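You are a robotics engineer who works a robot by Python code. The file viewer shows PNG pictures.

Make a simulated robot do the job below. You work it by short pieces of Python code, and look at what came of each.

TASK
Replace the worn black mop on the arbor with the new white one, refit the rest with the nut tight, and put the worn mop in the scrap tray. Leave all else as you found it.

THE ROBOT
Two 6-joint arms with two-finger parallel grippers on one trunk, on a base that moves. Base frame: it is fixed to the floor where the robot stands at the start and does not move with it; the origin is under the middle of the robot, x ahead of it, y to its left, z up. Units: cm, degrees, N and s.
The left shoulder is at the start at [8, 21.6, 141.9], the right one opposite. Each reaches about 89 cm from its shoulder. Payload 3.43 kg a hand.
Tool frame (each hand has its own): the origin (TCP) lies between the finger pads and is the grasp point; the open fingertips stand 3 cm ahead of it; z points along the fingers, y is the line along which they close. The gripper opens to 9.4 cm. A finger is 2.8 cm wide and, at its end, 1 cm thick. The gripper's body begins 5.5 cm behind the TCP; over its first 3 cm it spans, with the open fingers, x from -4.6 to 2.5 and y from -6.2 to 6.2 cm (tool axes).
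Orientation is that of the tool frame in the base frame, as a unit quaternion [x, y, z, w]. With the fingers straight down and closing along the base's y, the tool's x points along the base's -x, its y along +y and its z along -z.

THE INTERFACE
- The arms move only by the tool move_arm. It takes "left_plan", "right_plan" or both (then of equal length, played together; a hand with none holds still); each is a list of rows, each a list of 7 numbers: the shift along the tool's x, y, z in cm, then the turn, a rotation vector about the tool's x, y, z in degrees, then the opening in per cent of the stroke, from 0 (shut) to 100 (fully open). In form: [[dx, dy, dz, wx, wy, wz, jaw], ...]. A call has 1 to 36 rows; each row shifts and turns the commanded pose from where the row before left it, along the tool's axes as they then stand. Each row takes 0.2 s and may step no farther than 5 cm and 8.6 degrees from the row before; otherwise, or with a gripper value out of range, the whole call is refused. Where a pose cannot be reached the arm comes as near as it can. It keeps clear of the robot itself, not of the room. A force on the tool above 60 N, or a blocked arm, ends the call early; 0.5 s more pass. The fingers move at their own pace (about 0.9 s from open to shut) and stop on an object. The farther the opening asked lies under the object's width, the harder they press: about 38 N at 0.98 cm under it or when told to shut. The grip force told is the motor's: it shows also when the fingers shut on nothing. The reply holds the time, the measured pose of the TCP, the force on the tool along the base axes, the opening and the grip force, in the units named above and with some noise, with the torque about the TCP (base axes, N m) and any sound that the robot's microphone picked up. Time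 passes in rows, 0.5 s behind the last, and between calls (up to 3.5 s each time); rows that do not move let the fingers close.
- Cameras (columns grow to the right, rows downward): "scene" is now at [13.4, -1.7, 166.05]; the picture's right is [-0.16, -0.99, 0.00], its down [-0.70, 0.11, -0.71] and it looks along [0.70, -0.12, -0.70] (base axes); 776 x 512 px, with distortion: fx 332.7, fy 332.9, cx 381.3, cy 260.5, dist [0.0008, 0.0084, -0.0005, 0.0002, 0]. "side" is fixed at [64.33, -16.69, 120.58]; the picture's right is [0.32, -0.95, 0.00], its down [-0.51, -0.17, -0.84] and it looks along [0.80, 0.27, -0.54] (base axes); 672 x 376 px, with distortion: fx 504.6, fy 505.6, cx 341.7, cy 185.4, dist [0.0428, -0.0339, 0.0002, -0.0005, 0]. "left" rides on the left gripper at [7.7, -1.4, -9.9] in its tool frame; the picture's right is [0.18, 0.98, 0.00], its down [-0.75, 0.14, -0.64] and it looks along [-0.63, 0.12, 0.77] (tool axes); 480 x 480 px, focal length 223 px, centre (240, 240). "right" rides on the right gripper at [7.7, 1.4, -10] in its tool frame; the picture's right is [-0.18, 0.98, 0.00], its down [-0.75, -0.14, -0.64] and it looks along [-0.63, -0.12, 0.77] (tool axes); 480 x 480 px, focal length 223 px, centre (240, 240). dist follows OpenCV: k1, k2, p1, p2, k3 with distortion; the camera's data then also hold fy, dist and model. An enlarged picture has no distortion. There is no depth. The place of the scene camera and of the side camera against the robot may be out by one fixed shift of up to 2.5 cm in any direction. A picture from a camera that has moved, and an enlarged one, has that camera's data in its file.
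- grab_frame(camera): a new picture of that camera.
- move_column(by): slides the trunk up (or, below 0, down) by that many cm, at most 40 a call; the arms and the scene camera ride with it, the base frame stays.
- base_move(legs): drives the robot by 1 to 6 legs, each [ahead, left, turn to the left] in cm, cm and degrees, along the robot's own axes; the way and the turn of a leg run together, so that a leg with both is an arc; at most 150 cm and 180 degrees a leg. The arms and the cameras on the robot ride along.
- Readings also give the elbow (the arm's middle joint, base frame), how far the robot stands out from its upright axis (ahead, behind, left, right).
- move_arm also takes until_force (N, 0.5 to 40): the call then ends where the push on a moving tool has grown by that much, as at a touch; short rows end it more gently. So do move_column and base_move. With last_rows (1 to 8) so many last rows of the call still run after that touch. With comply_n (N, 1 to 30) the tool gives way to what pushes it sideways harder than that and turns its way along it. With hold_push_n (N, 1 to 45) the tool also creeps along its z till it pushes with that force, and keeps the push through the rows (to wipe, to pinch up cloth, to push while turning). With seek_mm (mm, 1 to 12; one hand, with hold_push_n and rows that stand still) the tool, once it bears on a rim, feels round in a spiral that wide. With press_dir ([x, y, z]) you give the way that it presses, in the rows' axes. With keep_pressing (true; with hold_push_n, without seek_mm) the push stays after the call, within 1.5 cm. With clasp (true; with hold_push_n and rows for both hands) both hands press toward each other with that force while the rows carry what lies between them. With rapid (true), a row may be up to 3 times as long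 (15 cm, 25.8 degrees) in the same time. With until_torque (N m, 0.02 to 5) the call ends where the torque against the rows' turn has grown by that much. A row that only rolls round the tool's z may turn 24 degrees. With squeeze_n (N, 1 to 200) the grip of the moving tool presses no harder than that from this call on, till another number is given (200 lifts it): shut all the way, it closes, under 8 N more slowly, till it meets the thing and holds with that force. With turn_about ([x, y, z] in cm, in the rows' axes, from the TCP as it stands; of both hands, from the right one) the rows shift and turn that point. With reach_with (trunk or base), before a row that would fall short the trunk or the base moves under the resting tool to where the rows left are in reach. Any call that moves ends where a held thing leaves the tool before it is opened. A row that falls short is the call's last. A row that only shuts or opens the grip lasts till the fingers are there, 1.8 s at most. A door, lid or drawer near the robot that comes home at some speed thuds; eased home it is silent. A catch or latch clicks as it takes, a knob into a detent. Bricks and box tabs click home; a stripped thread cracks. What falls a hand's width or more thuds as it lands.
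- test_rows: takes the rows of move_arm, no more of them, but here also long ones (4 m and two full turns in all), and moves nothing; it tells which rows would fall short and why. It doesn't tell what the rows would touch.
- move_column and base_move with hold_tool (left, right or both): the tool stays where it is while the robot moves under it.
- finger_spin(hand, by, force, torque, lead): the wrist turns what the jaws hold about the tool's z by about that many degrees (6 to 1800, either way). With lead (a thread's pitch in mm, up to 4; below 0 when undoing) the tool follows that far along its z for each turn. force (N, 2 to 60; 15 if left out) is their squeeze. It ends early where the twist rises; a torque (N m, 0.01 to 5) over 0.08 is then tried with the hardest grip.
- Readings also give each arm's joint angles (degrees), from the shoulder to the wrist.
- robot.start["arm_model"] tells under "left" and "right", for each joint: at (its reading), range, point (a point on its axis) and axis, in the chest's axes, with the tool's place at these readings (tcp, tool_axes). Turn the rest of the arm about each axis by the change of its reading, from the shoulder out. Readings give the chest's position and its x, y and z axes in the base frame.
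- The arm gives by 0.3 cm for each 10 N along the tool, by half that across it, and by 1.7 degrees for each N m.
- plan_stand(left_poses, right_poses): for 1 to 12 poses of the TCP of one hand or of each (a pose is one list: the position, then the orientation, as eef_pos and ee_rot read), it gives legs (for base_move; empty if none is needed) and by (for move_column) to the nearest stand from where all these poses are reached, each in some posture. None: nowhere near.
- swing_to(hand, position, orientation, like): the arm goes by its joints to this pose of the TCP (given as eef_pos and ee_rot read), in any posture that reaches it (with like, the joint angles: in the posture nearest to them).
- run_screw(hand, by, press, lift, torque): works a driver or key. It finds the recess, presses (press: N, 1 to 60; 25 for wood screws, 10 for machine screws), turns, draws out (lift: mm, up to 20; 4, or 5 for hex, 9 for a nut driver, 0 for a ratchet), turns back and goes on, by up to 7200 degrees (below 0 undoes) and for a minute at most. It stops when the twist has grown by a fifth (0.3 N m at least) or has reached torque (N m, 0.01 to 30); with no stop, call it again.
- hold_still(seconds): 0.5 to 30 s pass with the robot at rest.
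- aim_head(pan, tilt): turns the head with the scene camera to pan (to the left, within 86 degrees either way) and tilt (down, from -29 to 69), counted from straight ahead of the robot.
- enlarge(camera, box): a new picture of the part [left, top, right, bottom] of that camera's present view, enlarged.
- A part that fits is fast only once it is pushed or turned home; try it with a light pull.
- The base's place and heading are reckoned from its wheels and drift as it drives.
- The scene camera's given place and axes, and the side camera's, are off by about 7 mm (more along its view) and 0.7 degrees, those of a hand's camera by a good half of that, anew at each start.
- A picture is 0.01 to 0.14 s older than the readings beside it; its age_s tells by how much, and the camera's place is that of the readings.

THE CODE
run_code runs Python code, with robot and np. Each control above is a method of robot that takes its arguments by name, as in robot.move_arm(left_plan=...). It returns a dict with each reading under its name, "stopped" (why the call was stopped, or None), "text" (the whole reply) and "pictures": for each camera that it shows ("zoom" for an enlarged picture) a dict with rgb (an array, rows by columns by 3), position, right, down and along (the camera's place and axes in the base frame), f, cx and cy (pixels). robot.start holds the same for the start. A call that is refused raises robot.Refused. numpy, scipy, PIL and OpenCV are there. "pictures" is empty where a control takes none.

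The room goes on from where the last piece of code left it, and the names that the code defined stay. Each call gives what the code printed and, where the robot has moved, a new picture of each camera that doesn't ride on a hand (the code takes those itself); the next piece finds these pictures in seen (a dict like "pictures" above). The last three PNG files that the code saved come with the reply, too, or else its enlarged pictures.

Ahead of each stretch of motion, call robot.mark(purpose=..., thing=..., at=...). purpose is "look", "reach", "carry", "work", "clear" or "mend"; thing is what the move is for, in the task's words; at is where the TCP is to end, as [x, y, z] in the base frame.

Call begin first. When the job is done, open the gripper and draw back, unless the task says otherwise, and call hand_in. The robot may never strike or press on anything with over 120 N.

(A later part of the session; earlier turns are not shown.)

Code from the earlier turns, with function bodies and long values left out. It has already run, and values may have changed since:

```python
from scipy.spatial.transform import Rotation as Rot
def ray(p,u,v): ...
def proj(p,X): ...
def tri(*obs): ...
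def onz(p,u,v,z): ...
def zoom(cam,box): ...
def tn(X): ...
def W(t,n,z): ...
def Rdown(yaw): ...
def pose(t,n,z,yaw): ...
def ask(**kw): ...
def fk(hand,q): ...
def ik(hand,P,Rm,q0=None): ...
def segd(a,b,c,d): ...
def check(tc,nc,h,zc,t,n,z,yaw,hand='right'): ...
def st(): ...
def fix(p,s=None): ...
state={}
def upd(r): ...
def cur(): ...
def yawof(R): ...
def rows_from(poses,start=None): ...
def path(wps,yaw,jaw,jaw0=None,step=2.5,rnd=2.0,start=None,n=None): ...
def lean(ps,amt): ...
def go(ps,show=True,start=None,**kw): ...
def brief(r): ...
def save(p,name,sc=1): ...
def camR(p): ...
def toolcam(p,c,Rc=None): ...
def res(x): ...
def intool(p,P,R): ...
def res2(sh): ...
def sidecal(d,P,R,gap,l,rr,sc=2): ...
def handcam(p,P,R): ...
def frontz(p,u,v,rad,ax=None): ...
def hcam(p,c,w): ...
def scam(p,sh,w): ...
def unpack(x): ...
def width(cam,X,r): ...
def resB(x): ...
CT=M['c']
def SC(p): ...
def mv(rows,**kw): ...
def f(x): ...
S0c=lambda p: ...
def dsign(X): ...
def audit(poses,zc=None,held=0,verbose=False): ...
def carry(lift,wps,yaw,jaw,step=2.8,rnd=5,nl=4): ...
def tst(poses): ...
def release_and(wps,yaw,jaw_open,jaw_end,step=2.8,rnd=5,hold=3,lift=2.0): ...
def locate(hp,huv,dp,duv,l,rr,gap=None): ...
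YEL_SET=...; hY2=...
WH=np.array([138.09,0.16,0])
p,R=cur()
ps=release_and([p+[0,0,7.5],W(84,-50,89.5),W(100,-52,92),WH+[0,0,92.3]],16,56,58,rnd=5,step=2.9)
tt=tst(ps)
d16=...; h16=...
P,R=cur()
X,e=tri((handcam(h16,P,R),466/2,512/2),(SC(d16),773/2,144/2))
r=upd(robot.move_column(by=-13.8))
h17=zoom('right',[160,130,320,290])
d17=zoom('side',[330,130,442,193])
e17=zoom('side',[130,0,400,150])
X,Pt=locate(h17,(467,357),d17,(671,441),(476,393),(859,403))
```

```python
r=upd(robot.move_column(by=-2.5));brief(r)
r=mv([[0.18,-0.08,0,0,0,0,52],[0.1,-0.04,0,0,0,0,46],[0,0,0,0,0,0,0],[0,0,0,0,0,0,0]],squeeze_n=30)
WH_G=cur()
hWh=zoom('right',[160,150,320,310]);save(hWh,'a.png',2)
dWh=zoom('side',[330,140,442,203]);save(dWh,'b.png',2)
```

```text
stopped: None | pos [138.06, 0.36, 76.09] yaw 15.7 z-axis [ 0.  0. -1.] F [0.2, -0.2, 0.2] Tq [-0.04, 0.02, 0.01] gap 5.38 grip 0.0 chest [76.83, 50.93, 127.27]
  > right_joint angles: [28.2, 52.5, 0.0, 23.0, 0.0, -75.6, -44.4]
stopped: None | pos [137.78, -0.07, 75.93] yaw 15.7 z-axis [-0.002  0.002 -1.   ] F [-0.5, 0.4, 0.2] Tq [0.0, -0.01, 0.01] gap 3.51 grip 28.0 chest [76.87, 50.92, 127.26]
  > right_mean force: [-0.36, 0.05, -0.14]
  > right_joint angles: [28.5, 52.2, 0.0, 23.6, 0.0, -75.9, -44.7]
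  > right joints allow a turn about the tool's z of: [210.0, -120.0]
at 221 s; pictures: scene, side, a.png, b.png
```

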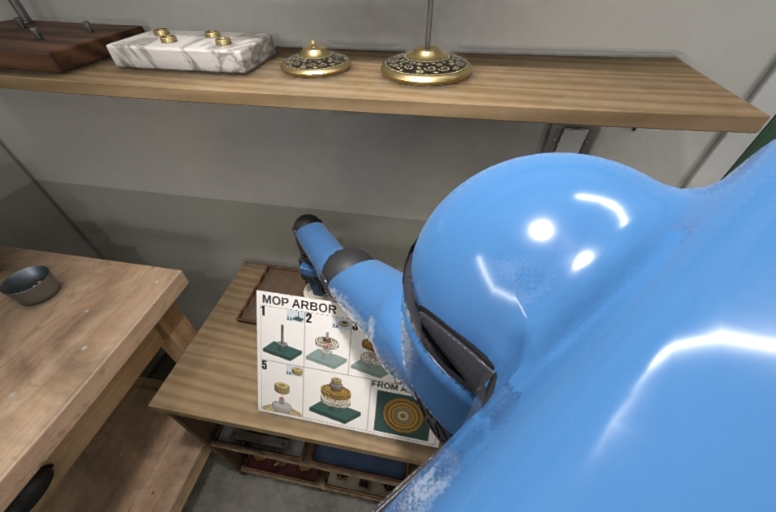

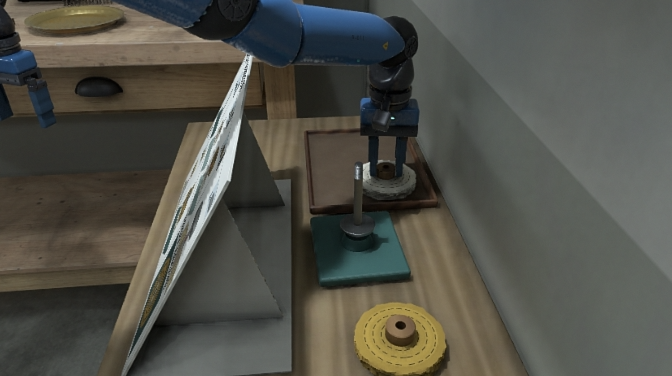

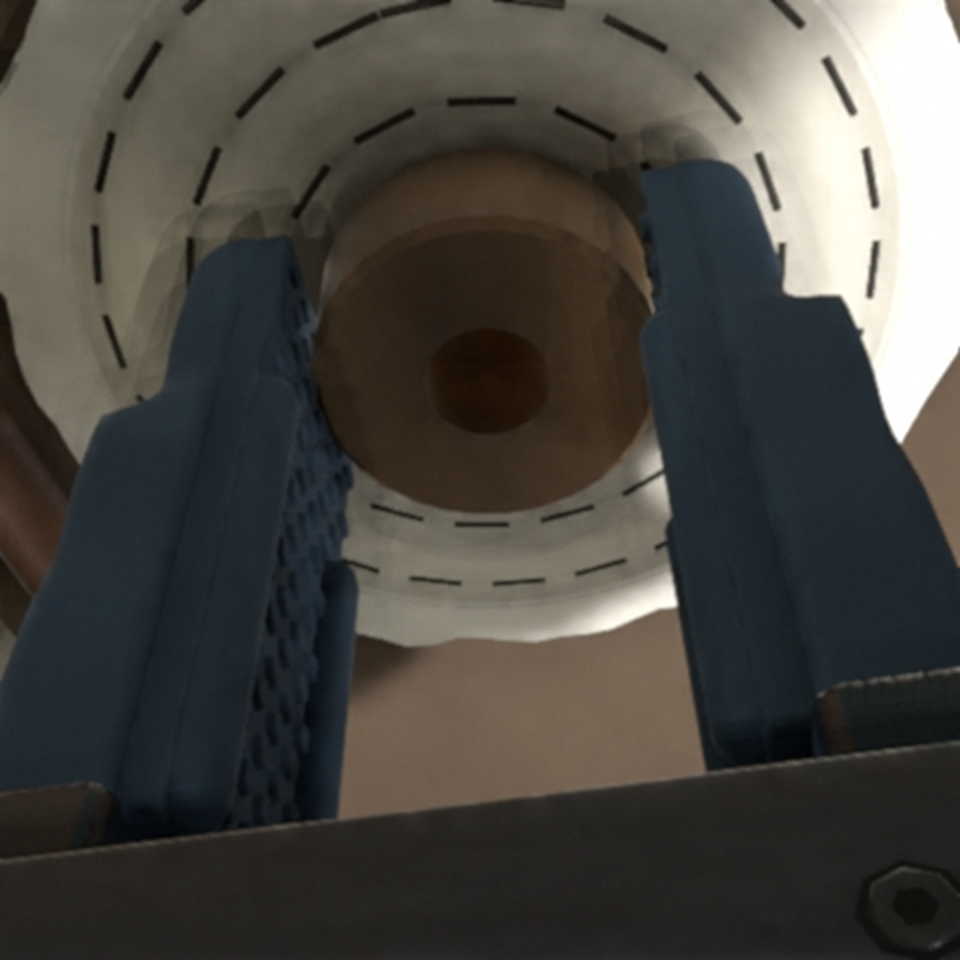

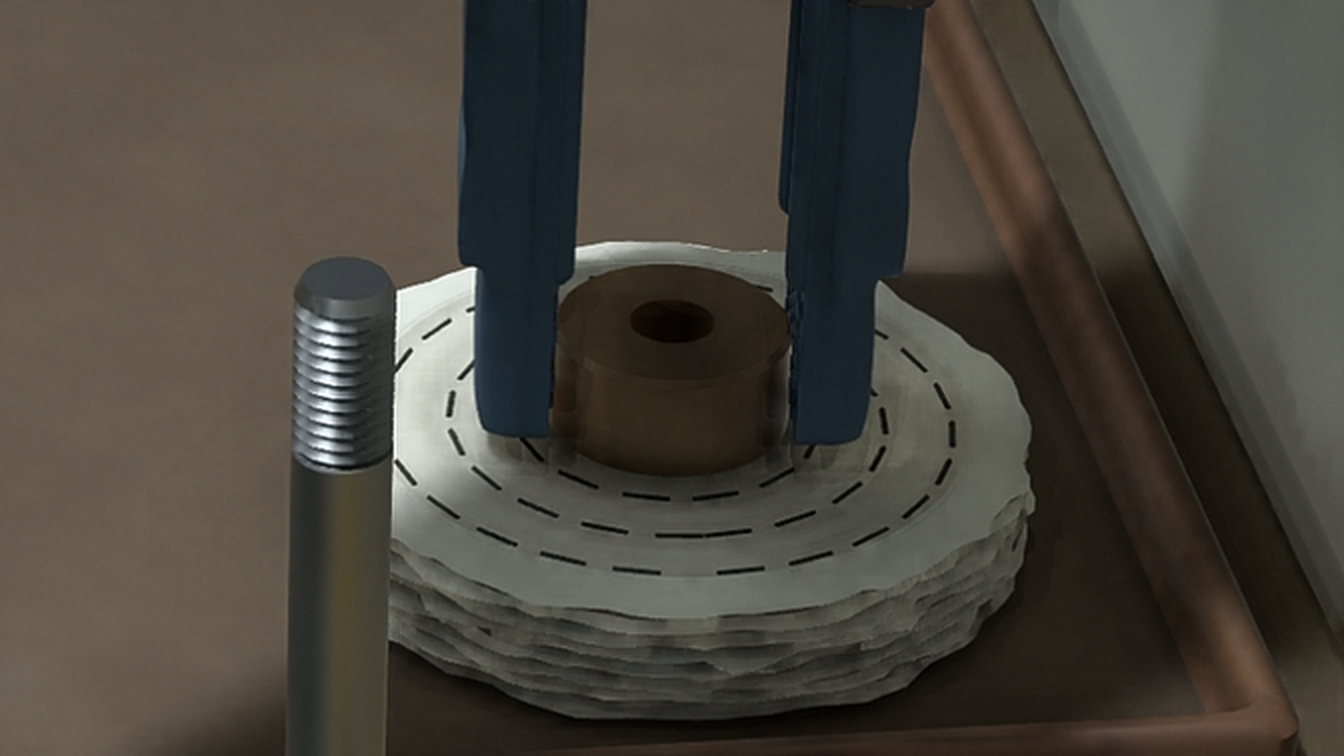

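```python
XW,Pt=locate(hWh,(488,380),dWh,(672,321),(547,437),(796,443))
robot.mark(purpose='carry',thing='new white mop',at=[119.05,-0.27,80.6])
r=upd(robot.move_column(by=20.05));brief(r)
SHAFT=np.array([119.03,-0.26,85.44])
tgt=SHAFT-Rdown(16).apply([XW[0],XW[1],0])+[0,0,XW[2]+3.6+0.7];print(tgt)
ps=path([tgt+[1.0,0,2.5],tgt],16,0,step=2.2,rnd=3)
audit(ps,held=5.5);tt=tst(ps);print(tt)
if 'short' not in tt and r['right_finger_gap']>3.2:
    r=go(ps)
    h18=zoom('right',[160,150,320,310]);save(h18,'a.png',2)
    d18=zoom('side',[305,110,417,173]);save(d18,'b.png',2)
    H18=robot.grab_frame(camera='right')['pictures']['right'];save(H18,'c.png',2)
```

```text
TCP corr [-0.05  0.12 -0.04] res [-0.2 -0.3  0.5  0.2] | in tool [0.03 0.03 1.73] [0.0, 0.0] | world [1.3769e+02 7.0000e-02 7.4160e+01]
stopped: None | pos [137.95, 0.19, 95.96] yaw 15.7 z-axis [-0.002  0.002 -1.   ] F [0.0, 0.7, -1.1] Tq [-0.02, 0.04, 0.01] gap 3.51 grip 28.2 chest [76.86, 50.92, 147.18]
  > right_joint angles: [28.4, 51.7, 0.0, 24.7, 0.0, -76.5, -44.6]
[119.06710697  -0.28056873  91.47      ]
n 12 max err 0.00 | min forearm 9.4 body 7.2 wall 3.1 | j1 max 40, elbow min 32, pitch min -97, roll -57..-45
every row is in reach
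stopped: None | pos [118.9, -0.61, 91.61] yaw 16.3 z-axis [ 0.  0. -1.] F [-0.7, 0.0, -1.3] Tq [-0.01, -0.03, 0.02] gap 3.51 grip 28.4 chest [76.81, 50.92, 147.19]
  > right_joint angles: [40.7, 16.0, 0.0, 78.5, 0.0, -94.5, -57.4]
  > right joints allow a turn about the tool's z of: [230.0, -110.0]
at 227 s; pictures: scene, side, a.png, b.png, c.png
```

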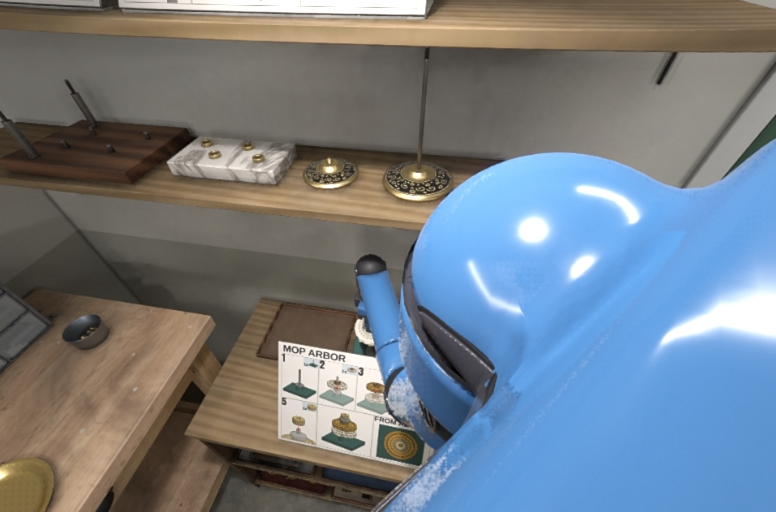

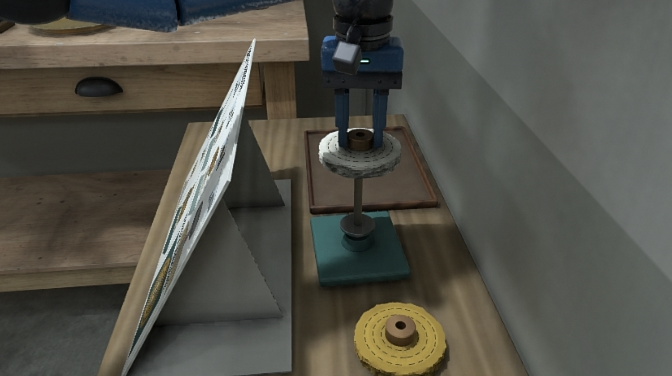

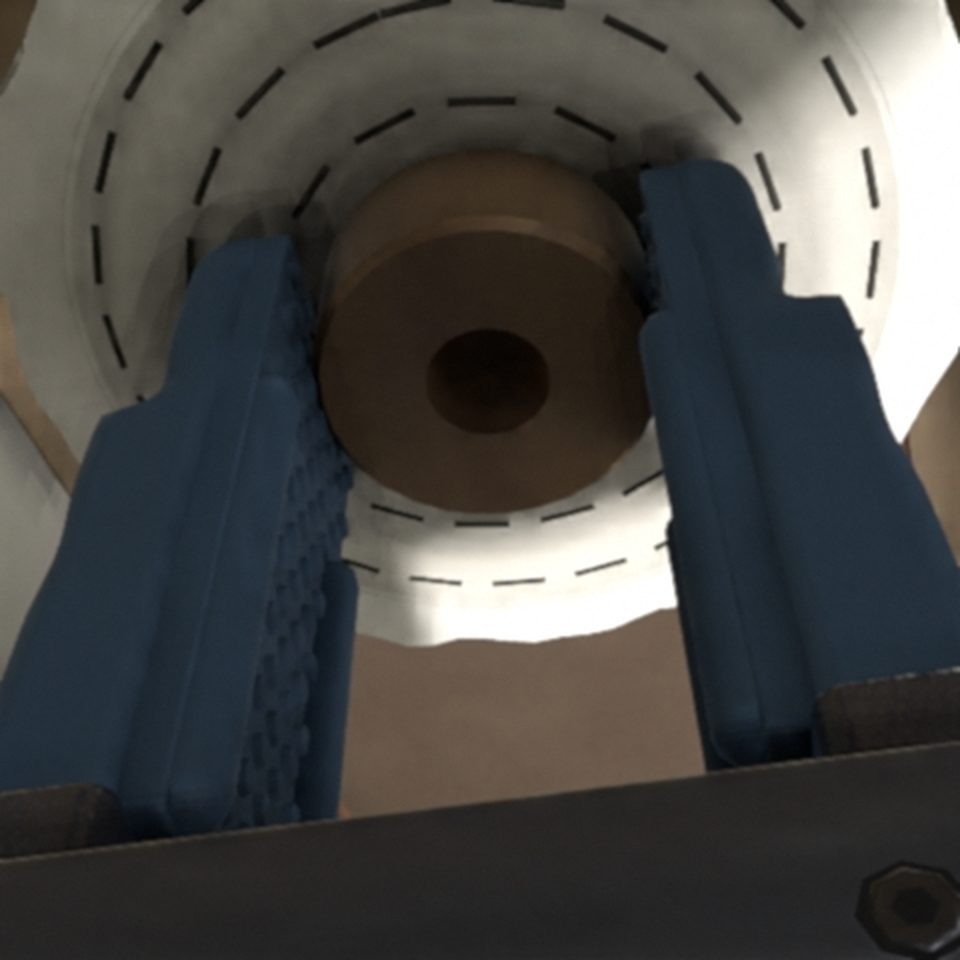

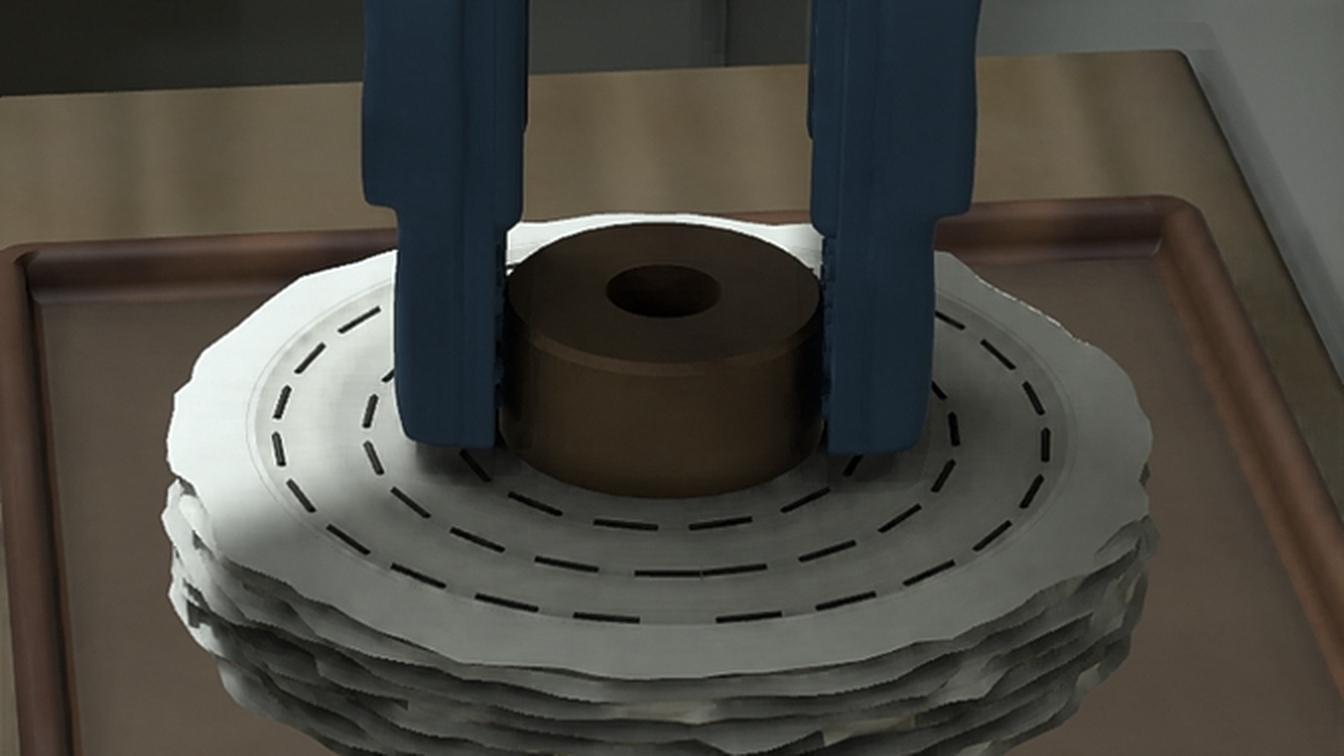

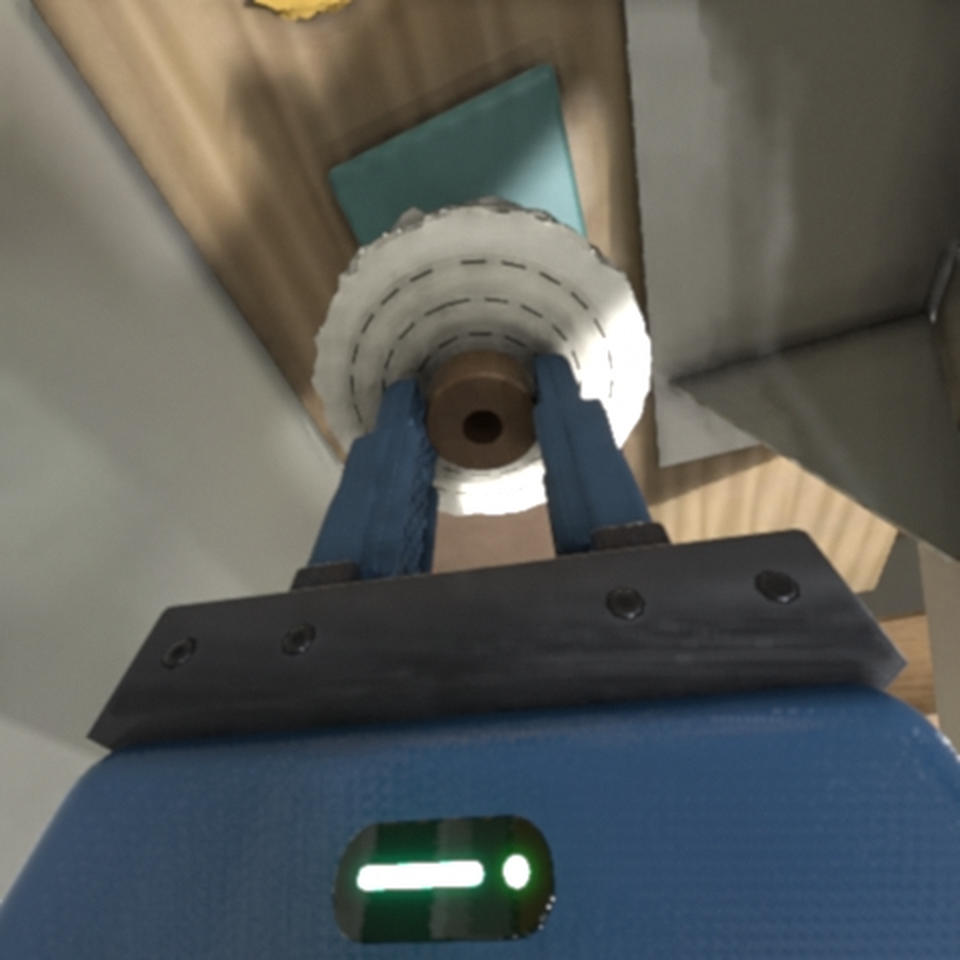

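```python
Rb=Rot.from_euler('z',-0.0063).as_matrix()
def fkw(q,zc): p,R,_=fk('right',q);return np.array([76.78,50.9,zc])+Rb@p
ref=[([40.2,17.6,0,64.4,-0.2,-81.8,-56.5],(119.11,-0.22,85.29)),([40.8,17.0,0,67.9,0.3,-84.8,-57.1],(118.89,-0.44,86.78)),([40.2,19.7,0,54.6,0.1,-74.3,-56.5],(118.97,0.03,81.70)),([40.5,16.5,0,70.0,0,-86.6,-56.7],(118.85,-0.21,87.52)),([41.4,15.1,0,89.1,0,-104.3,-57.6],(117.98,-0.28,96.98))]
bs=np.array([np.array(t)-fkw(q,147.33) for q,t in ref]);print(bs.round(2));BI=bs.mean(0)
def best(hp,dp,duv,Xt):
    """true place of the held part's bore top"""
    P,R=cur();a=fkw(state['right_joint angles'],state['chest position'][2])+BI;c=np.array(hp['position'])-R.apply([7.7,1.4,-10])
    print('reading',P,'fk',a.round(2),'cam',c.round(2))
    m=(a*2+P+c)/4;Hh=m+R.apply(Xt);o,d=ray(SC(dp),duv[0]/2,duv[1]/2)
    A=np.eye(3)/0.06**2+(np.eye(3)-np.outer(d,d))/0.025**2;b=Hh/0.06**2+(np.eye(3)-np.outer(d,d))@o/0.025**2
    Hb=np.linalg.solve(A,b);off=R.inv().apply([SHAFT[0]-Hb[0],SHAFT[1]-Hb[1],0]);print('bore by readings',Hh.round(2),'with side view',Hb.round(2),'move in tool',off.round(2));return Hb,off
Hb,off=best(H18,d18,(663.5,291),XW)
```

```text
[[-0.02  0.12 -0.05]
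 [-0.03  0.12  0.02]
 [-0.07  0.15 -0.12]
 [-0.01  0.12  0.  ]
 [ 0.04  0.18 -0.05]]
reading [118.9   -0.61  91.61] fk [118.9   -0.46  91.66] cam [119.12  -0.6   91.58]
bore by readings [118.92  -0.51  89.9 ] with side view [118.91  -0.44  89.91] move in tool [-0.16  0.14  0.  ]
at 227 s; pictures: none, as the robot has not moved
```

```python
r=mv([[-0.1,0.09,0.2,0,0,0,0],[-0.06,0.05,0.2,0,0,0,0]]+[[0,0,0.2,0,0,0,0]]*5+[[0,0,0.35,0,0,0,0]]*4,until_force=4)
h19=zoom('right',[160,150,320,310]);save(h19,'a.png',2)
d19=zoom('side',[305,120,417,183]);save(d19,'b.png',2)
```

```text
stopped: None | pos [119.04, -0.32, 88.68] yaw 16.3 z-axis [ 0.  0. -1.] F [0.1, -0.9, -1.2] Tq [-0.03, -0.02, 0.04] gap 3.51 grip 27.8 chest [76.82, 50.92, 147.19]
  > right_joint angles: [40.4, 16.4, 0.0, 72.8, 0.0, -89.1, -57.1]
  > right joints allow a turn about the tool's z of: [230.0, -110.0]
at 229 s; pictures: scene, side, a.png, b.png
```

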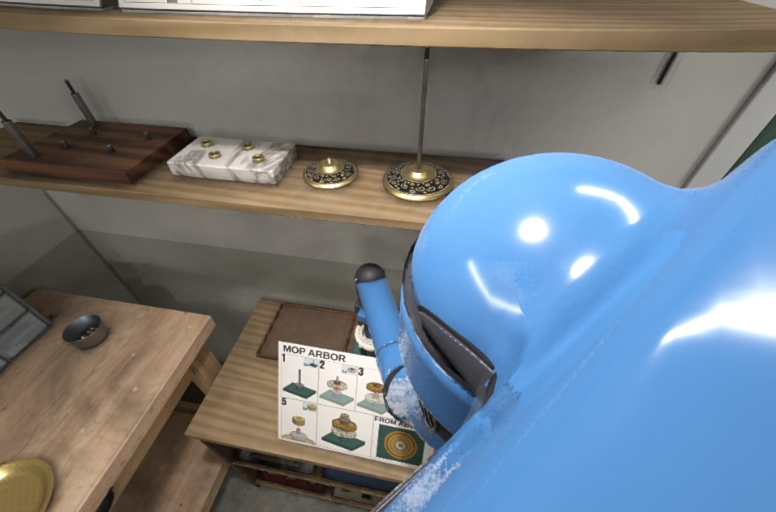

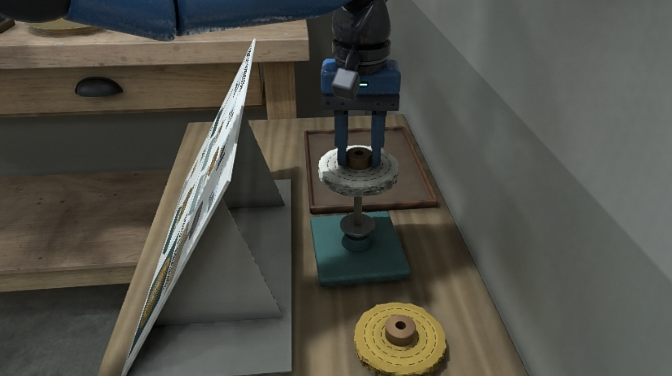

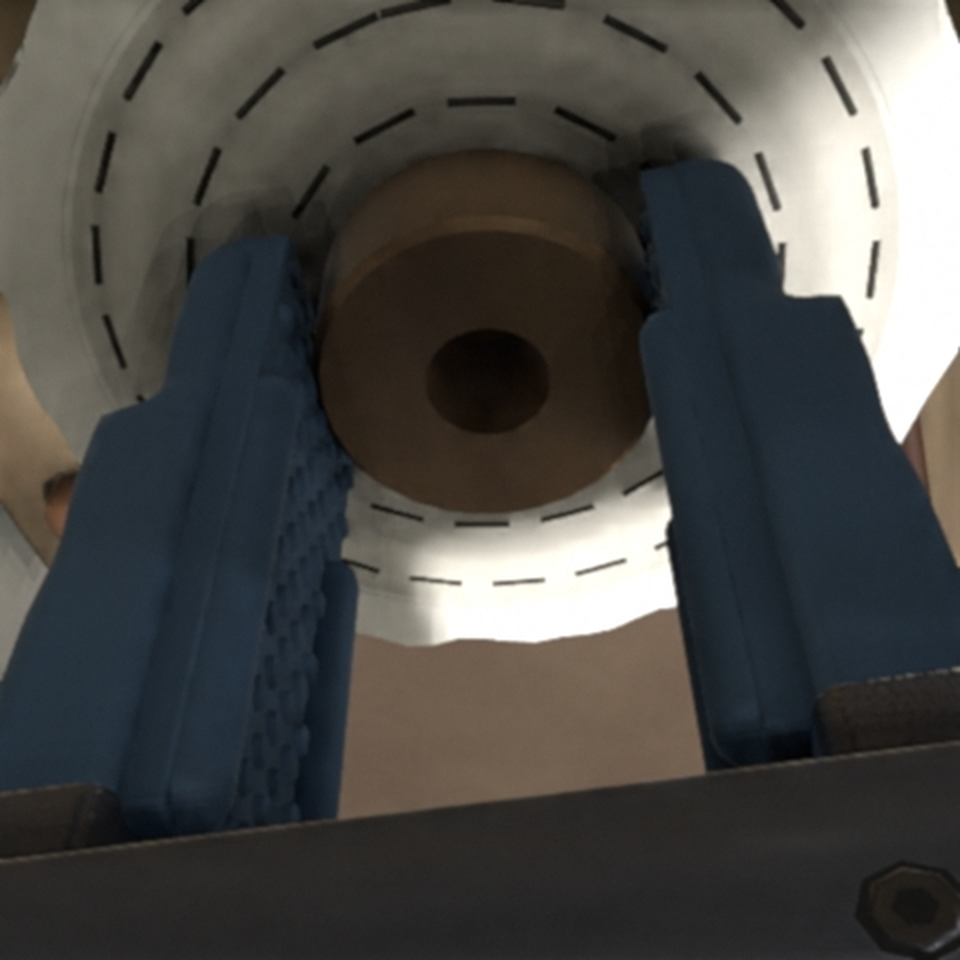

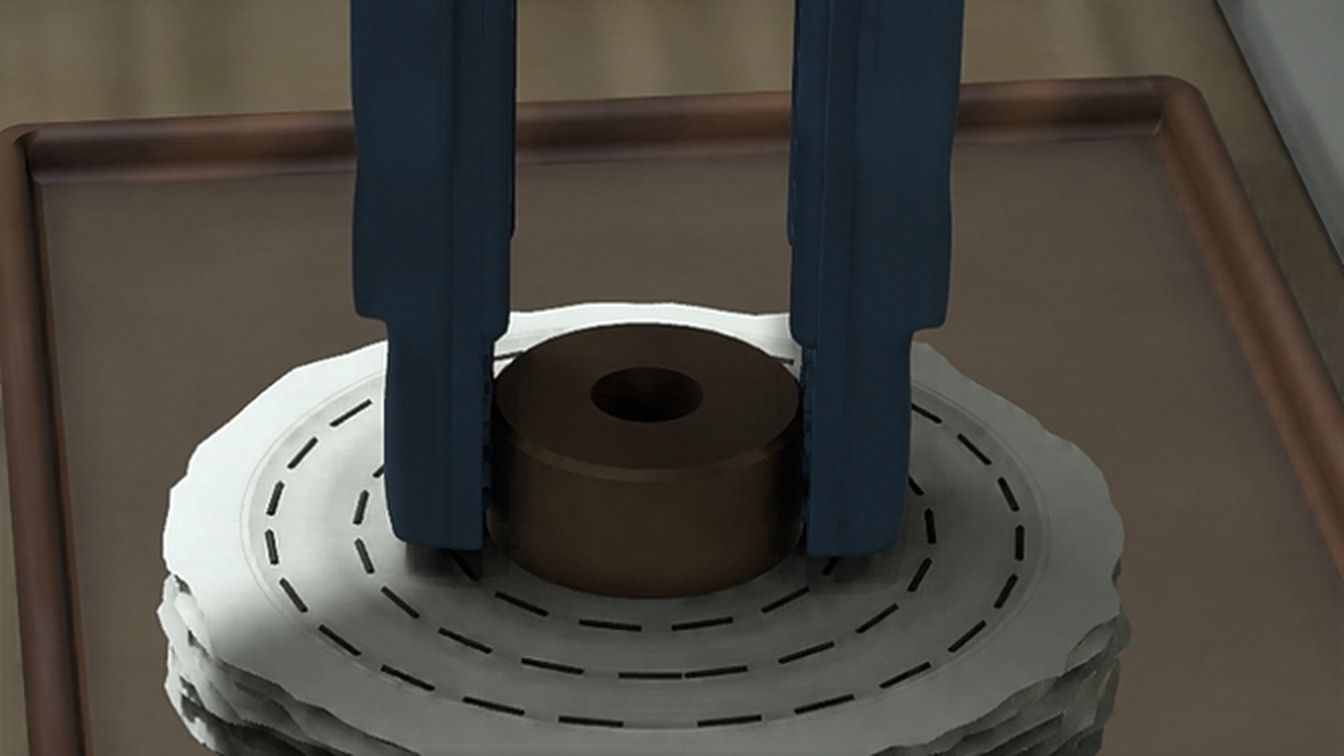

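```python
r=mv([[0,0,0.5,0,0,0,0]]*15+[[0,0,0.25,0,0,0,0]]+[[0,0,0.15,0,0,0,0]]*6,until_force=6)
d20=zoom('side',[305,165,417,228]);save(d20,'b.png',2)
h20=zoom('right',[160,150,320,310]);save(h20,'a.png',2)
```

```text
stopped: stopped in row 22 (right hand): the force on the tool changed by as much as was asked; the commanded pose now lies on the row's line, as far along as the tool got | pos [119.1, -0.43, 80.54] yaw 16.3 z-axis [ 0.  0. -1.] F [-0.1, -0.7, 0.0] Tq [0.04, 0.04, 0.03] gap 3.51 grip 27.8 chest [76.86, 51.03, 147.18]
  > right_joint angles: [40.4, 21.3, 0.0, 49.9, 0.0, -71.2, -57.1]
  > right joints allow a turn about the tool's z of: [230.0, -110.0]
  > stopped in row 22 (right hand): the force on the tool changed by as much as was asked; the commanded pose now lies on the row's line, as far along as the tool got
at 234 s; pictures: scene, side, b.png, a.png
```

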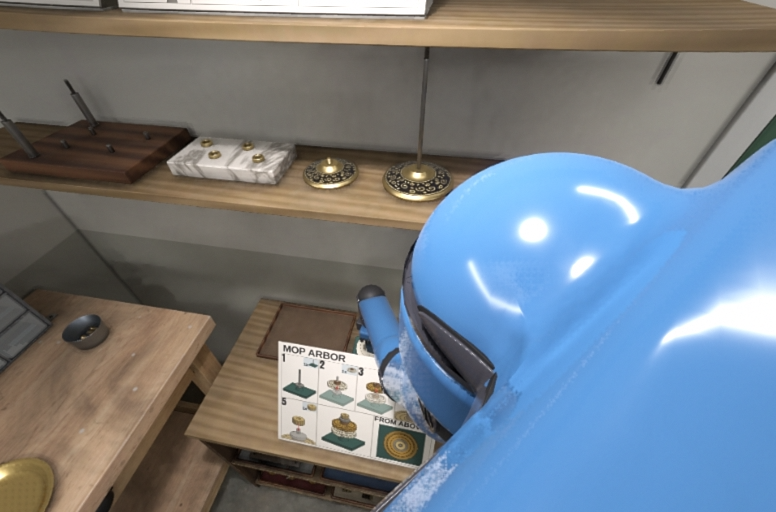

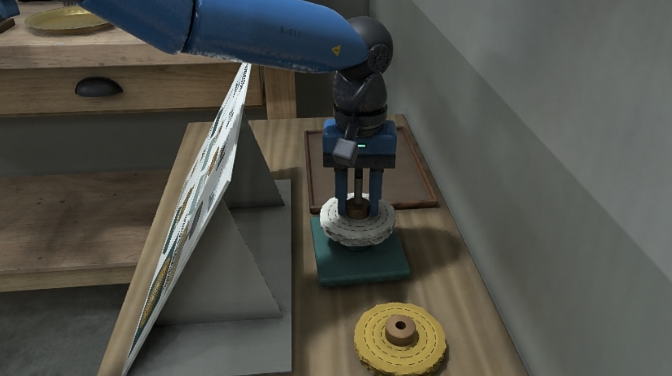

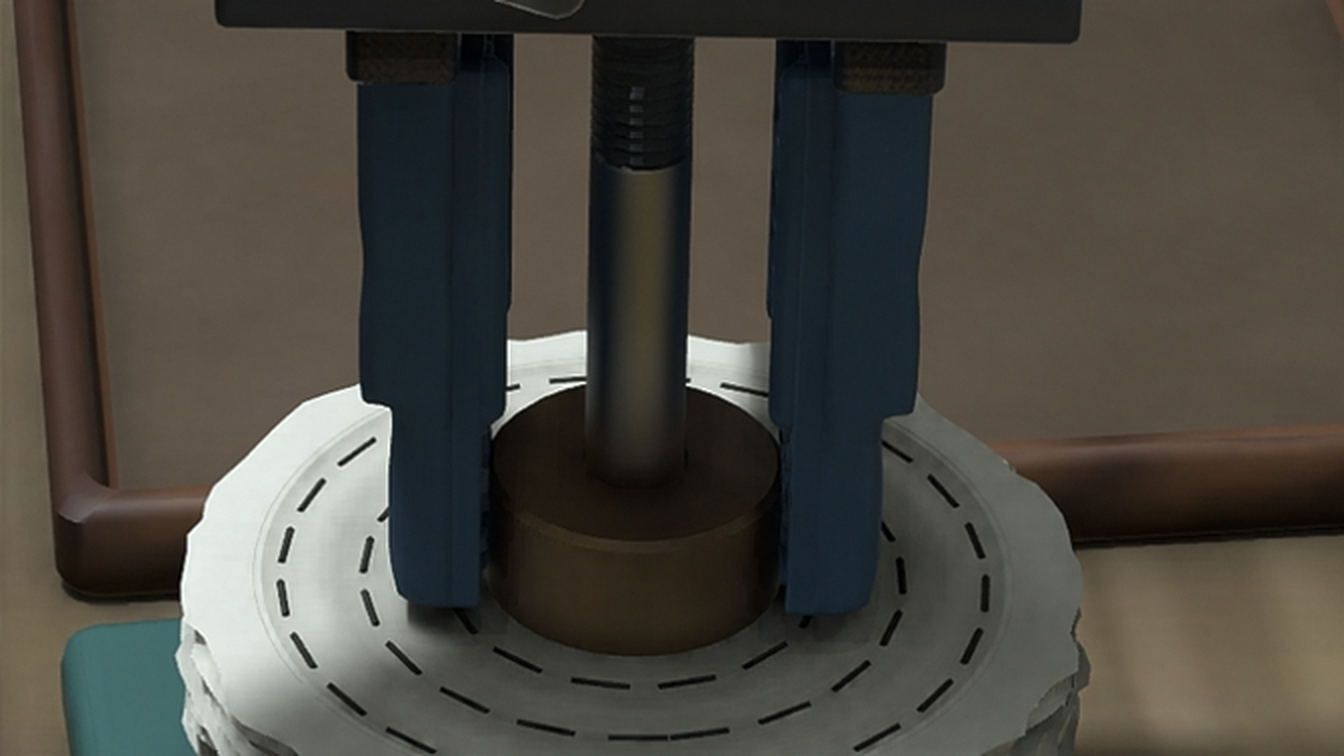

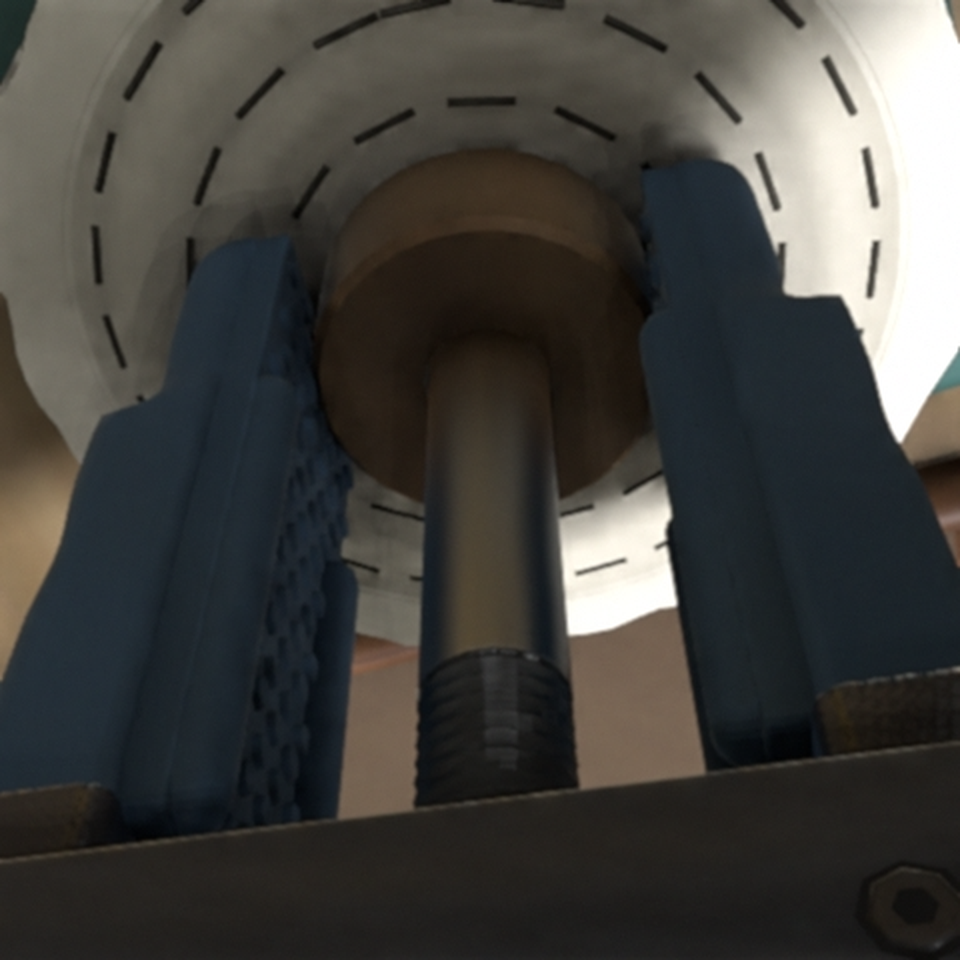

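```python
def cur():
    q=state['right_joint angles'];a=fkw(q,state['chest position'][2])+BI
    return (2*a+np.array(state['right_eef_pos']))/3,Rot.from_quat(state['right_ee_rot'])
YS=fkw([64.1,27.4,0,27.9,-0.2,-55.1,-80.3],147.33)+BI;YS=(2*YS+YEL_SET[0])/3;print(YS)
p,R=cur()
ps=release_and([p+[0,0,9],W(97,-50.5,88.5),YS+[0,0,6.5],YS+[0,0,1.3]],16,56,58,rnd=4,step=2.5)
audit(ps);tt=tst(ps);print(tt);print([tn(x[0]).tolist() for x in ps[5:]])
if 'short' not in tt:
    robot.mark(purpose='reach',thing='yellow mop',at=list(YS.round(1)))
    r=go(ps)
    h21=zoom('right',[160,150,320,310]);save(h21,'a.png',2)
    d21=zoom('side',[345,295,457,358]);save(d21,'b.png',2)
```

```text
[103.53246779 -10.34944296  75.22089399]
n 21 max err 0.00 | min forearm 4.2 body 6.1 wall 7.2 | j1 max 64, elbow min 38, pitch min -91, roll -81..-57
every row is in reach
[[108.6, -48.7, 83.6], [108.6, -48.7, 85.0], [108.6, -48.7, 86.7], [107.7, -48.9, 88.5], [105.7, -49.2, 89.2], [103.4, -49.5, 89.1], [101.0, -49.9, 88.8], [98.6, -50.3, 88.4], [96.4, -50.6, 87.4], [94.5, -50.9, 85.9], [92.8, -51.2, 84.2], [91.5, -51.4, 82.5], [90.6, -51.5, 80.7], [90.4, -51.6, 79.0], [90.4, -51.6, 77.6], [90.4, -51.6, 76.5]]
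stopped: None | pos [103.6, -10.32, 76.64] yaw 16.1 z-axis [ 0.002 -0.002 -1.   ] F [0.4, -0.1, 0.1] Tq [0.0, -0.02, 0.0] gap 5.49 grip 0.0 chest [76.89, 51.02, 147.18]
  > right_joint angles: [64.3, 23.2, 0.0, 38.7, 0.1, -61.7, -80.7]
  > right joints allow a turn about the tool's z of: [250.0, -90.0]
at 239 s; pictures: scene, side, a.png, b.png
```

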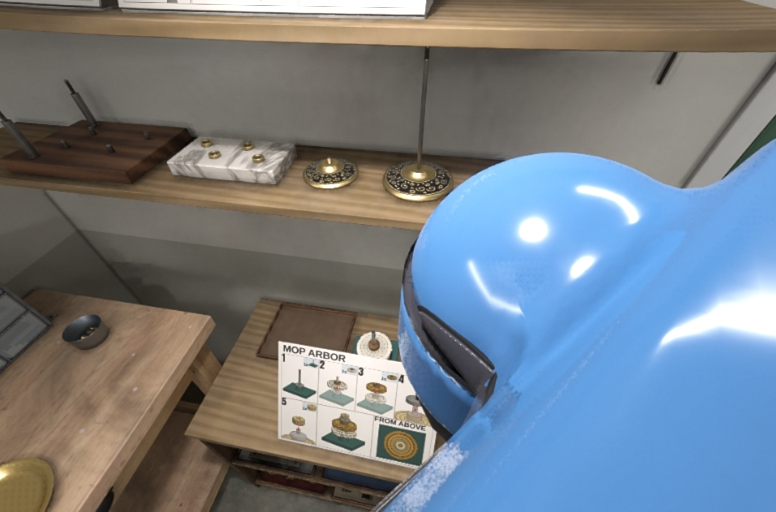

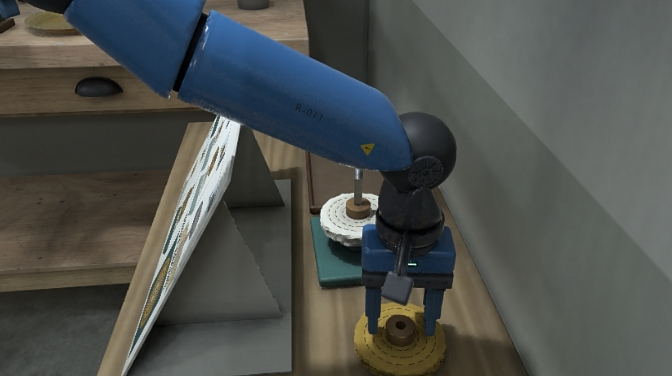

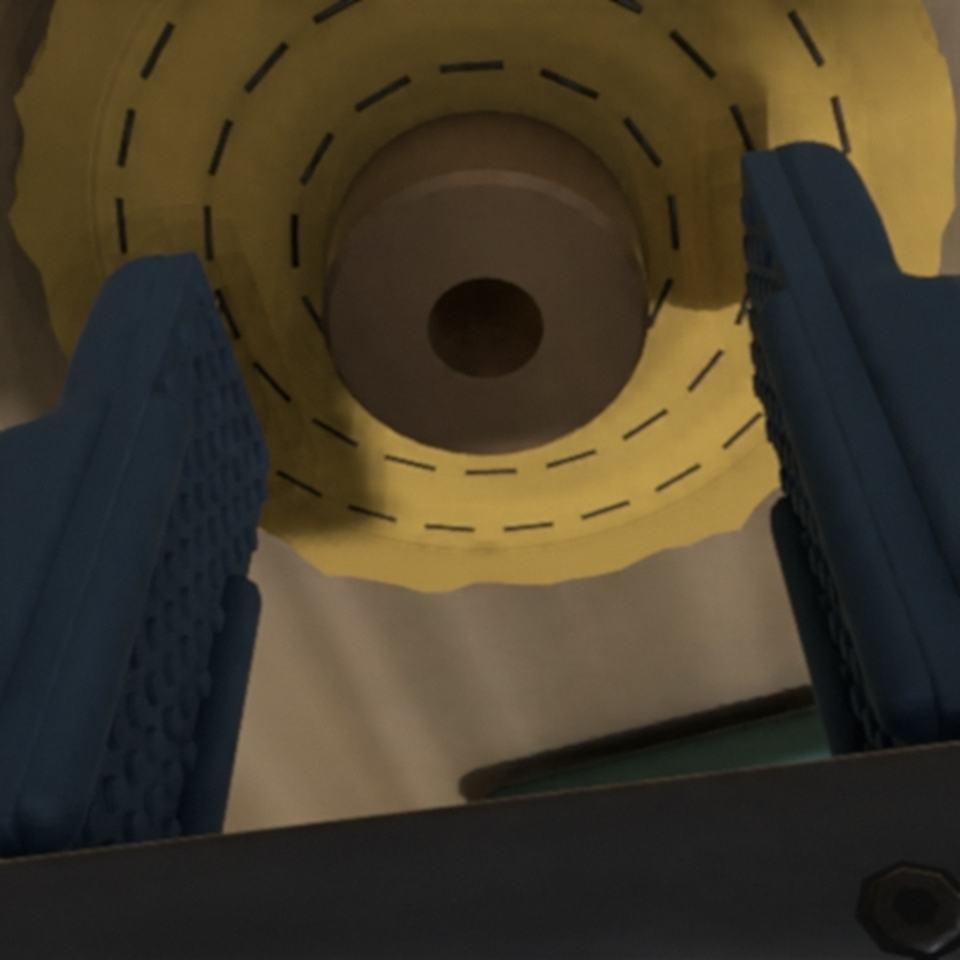

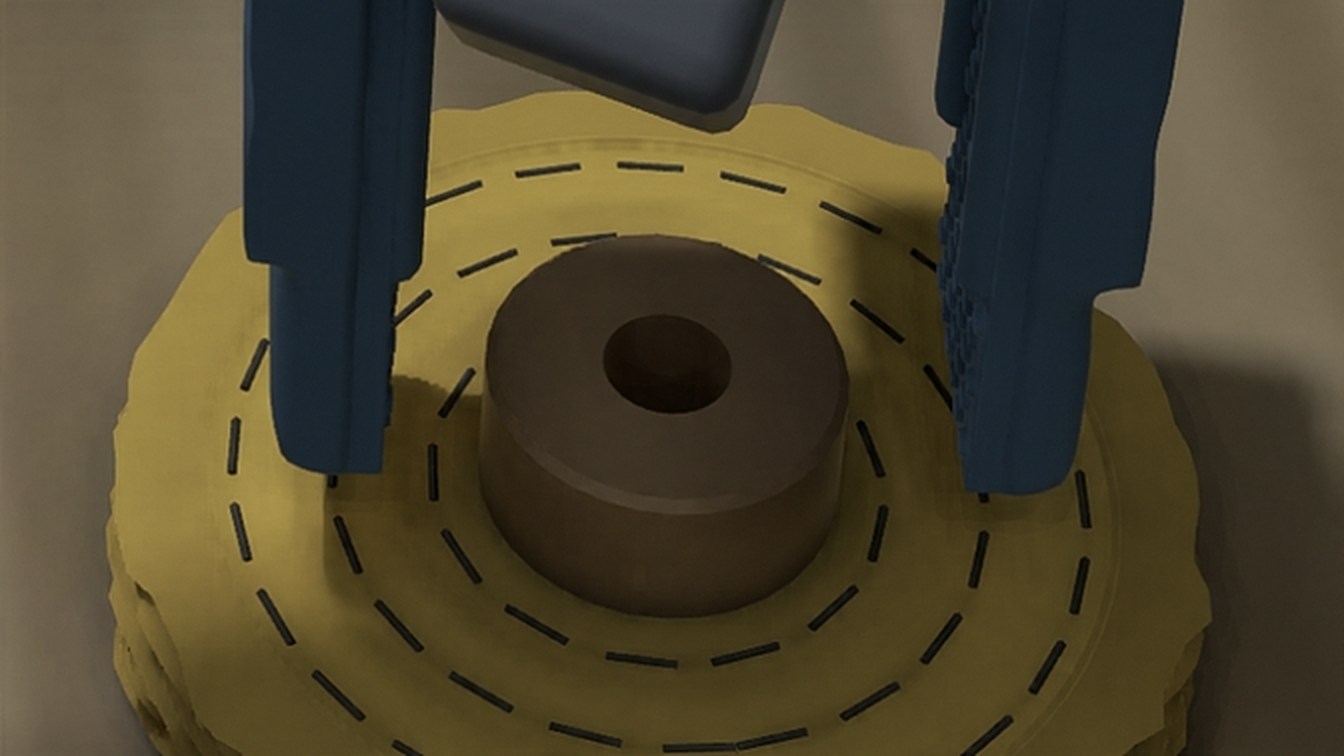

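```python
def ontool(hp,uv,z):
    o,d=ray(toolcam(hp,CT),uv[0]/2,uv[1]/2);return (o+d*(z-o[2])/d[2]).round(2)
XY0=ontool(hY2,(490,394),1.65);print('as set down',XY0)
zt_=cur()[0][2]-(YS[2]-1.65);X=ontool(h21,(486,328),zt_);print(X)
dx,dy=X[:2];dz=zt_-1.72
r=mv([[dx*.6,dy*.6,dz*.5,0,0,0,54],[dx*.4,dy*.4,dz*.37,0,0,0,50],[0,0,dz*.13,0,0,0,46],[0,0,0,0,0,0,0],[0,0,0,0,0,0,0]],squeeze_n=30)
h22=zoom('right',[160,150,320,310]);save(h22,'a.png',2)
```

```text
as set down [-0.08  0.03  1.65]
[-0.14 -0.01  3.03]
stopped: None | pos [103.74, -10.32, 75.33] yaw 16.1 z-axis [ 0.002 -0.002 -1.   ] F [-0.3, 0.3, 1.9] Tq [-0.01, -0.03, -0.02] gap 3.45 grip 28.7 chest [76.87, 51.05, 147.18]
  > right_mean force: [-0.58, 0.21, 0.96]
  > right_joint angles: [63.9, 27.3, 0.0, 28.6, 0.0, -55.7, -80.4]
  > right joints allow a turn about the tool's z of: [250.0, -90.0]
at 241 s; pictures: scene, side, a.png
```

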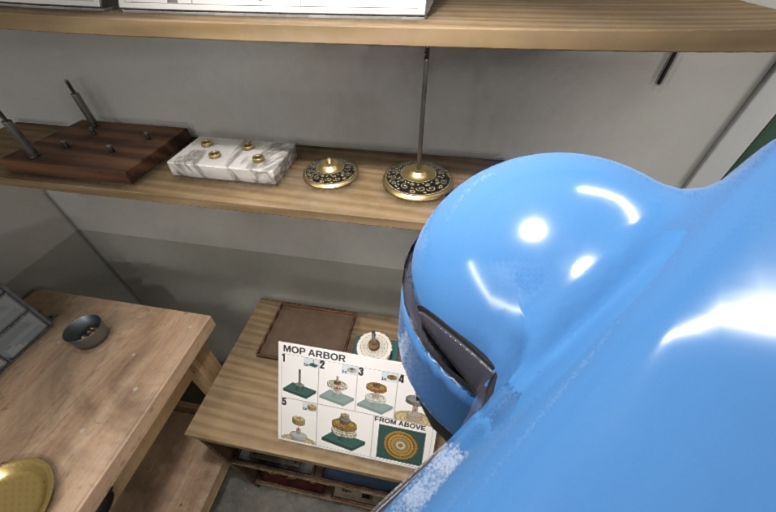

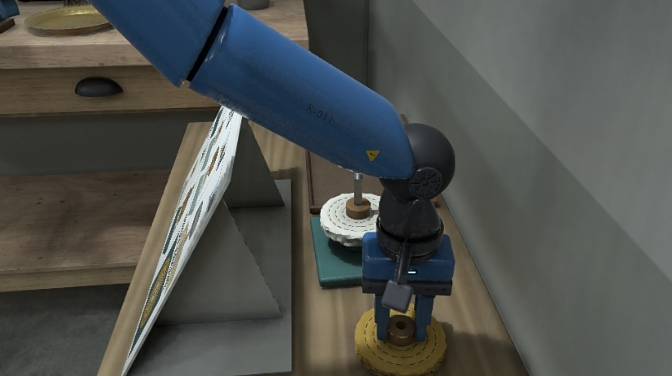

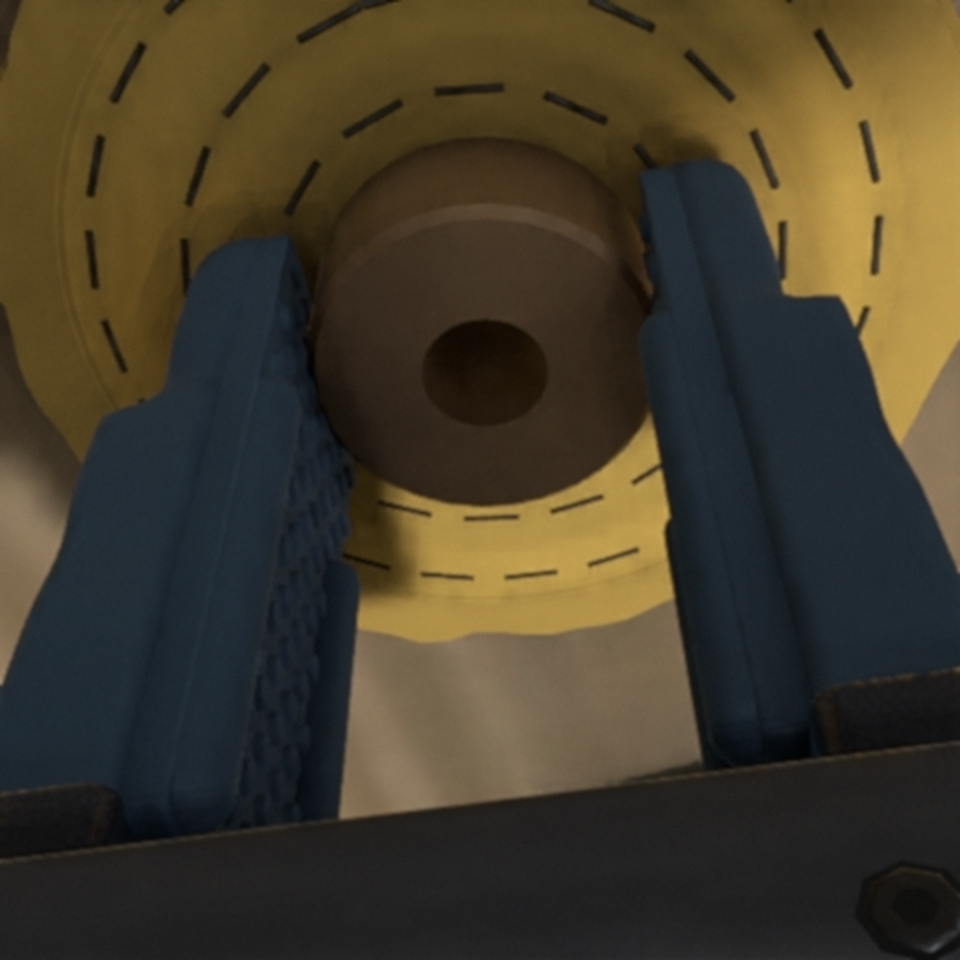

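```python
XY=ontool(h22,(485,372),1.72);print(XY)
tgt=SHAFT-Rdown(16).apply([XY[0],XY[1],0])+[0,0,XY[2]+3.6+0.8];print(tgt)
p,R=cur()
ps=carry(2.0,[p+[0,0,13],W(96,-50.5,93.3),tgt+[0,0,1.9],tgt],16,0,step=2.4,rnd=3.5)
audit(ps,held=5.5);tt=tst(ps);print(tt);print([tn(x[0]).tolist() for x in ps[3:]])
if 'short' not in tt:
    robot.mark(purpose='carry',thing='yellow mop',at=[119.1,-0.27,84.0])
    r=go(ps)
    h23=zoom('right',[160,150,320,310]);save(h23,'a.png',2)
    d23=zoom('side',[305,110,417,173]);save(d23,'b.png',2)
```

```text
[0.14 0.02 1.72]
[119.17008938  -0.240636    91.56      ]
n 21 max err 0.00 | min forearm 4.3 body 7.2 wall 7.1 | j1 max 64, elbow min 31, pitch min -99, roll -81..-57
every row is in reach
[[90.6, -51.7, 77.3], [90.6, -51.7, 78.3], [90.6, -51.7, 79.7], [90.6, -51.7, 81.3], [90.6, -51.7, 83.1], [90.6, -51.7, 85.2], [91.0, -51.6, 87.3], [92.0, -51.4, 89.4], [93.6, -51.0, 91.1], [95.6, -50.6, 92.4], [97.8, -50.3, 93.2], [100.1, -49.9, 93.4], [102.2, -49.6, 93.4], [104.3, -49.3, 93.4], [106.1, -49.1, 93.4], [107.7, -48.8, 93.3], [108.8, -48.7, 92.6], [108.8, -48.7, 91.6]]
stopped: None | pos [119.29, -0.23, 91.55] yaw 16.1 z-axis [ 0.002  0.    -1.   ] F [-0.3, -0.7, -1.5] Tq [0.03, -0.02, -0.01] gap 3.45 grip 27.5 chest [76.89, 51.02, 147.18]
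  > right_joint angles: [40.2, 15.8, 0.0, 78.6, 0.0, -94.2, -56.7]
  > right joints allow a turn about the tool's z of: [220.0, -110.0]
at 246 s; pictures: scene, side, a.png, b.png
```

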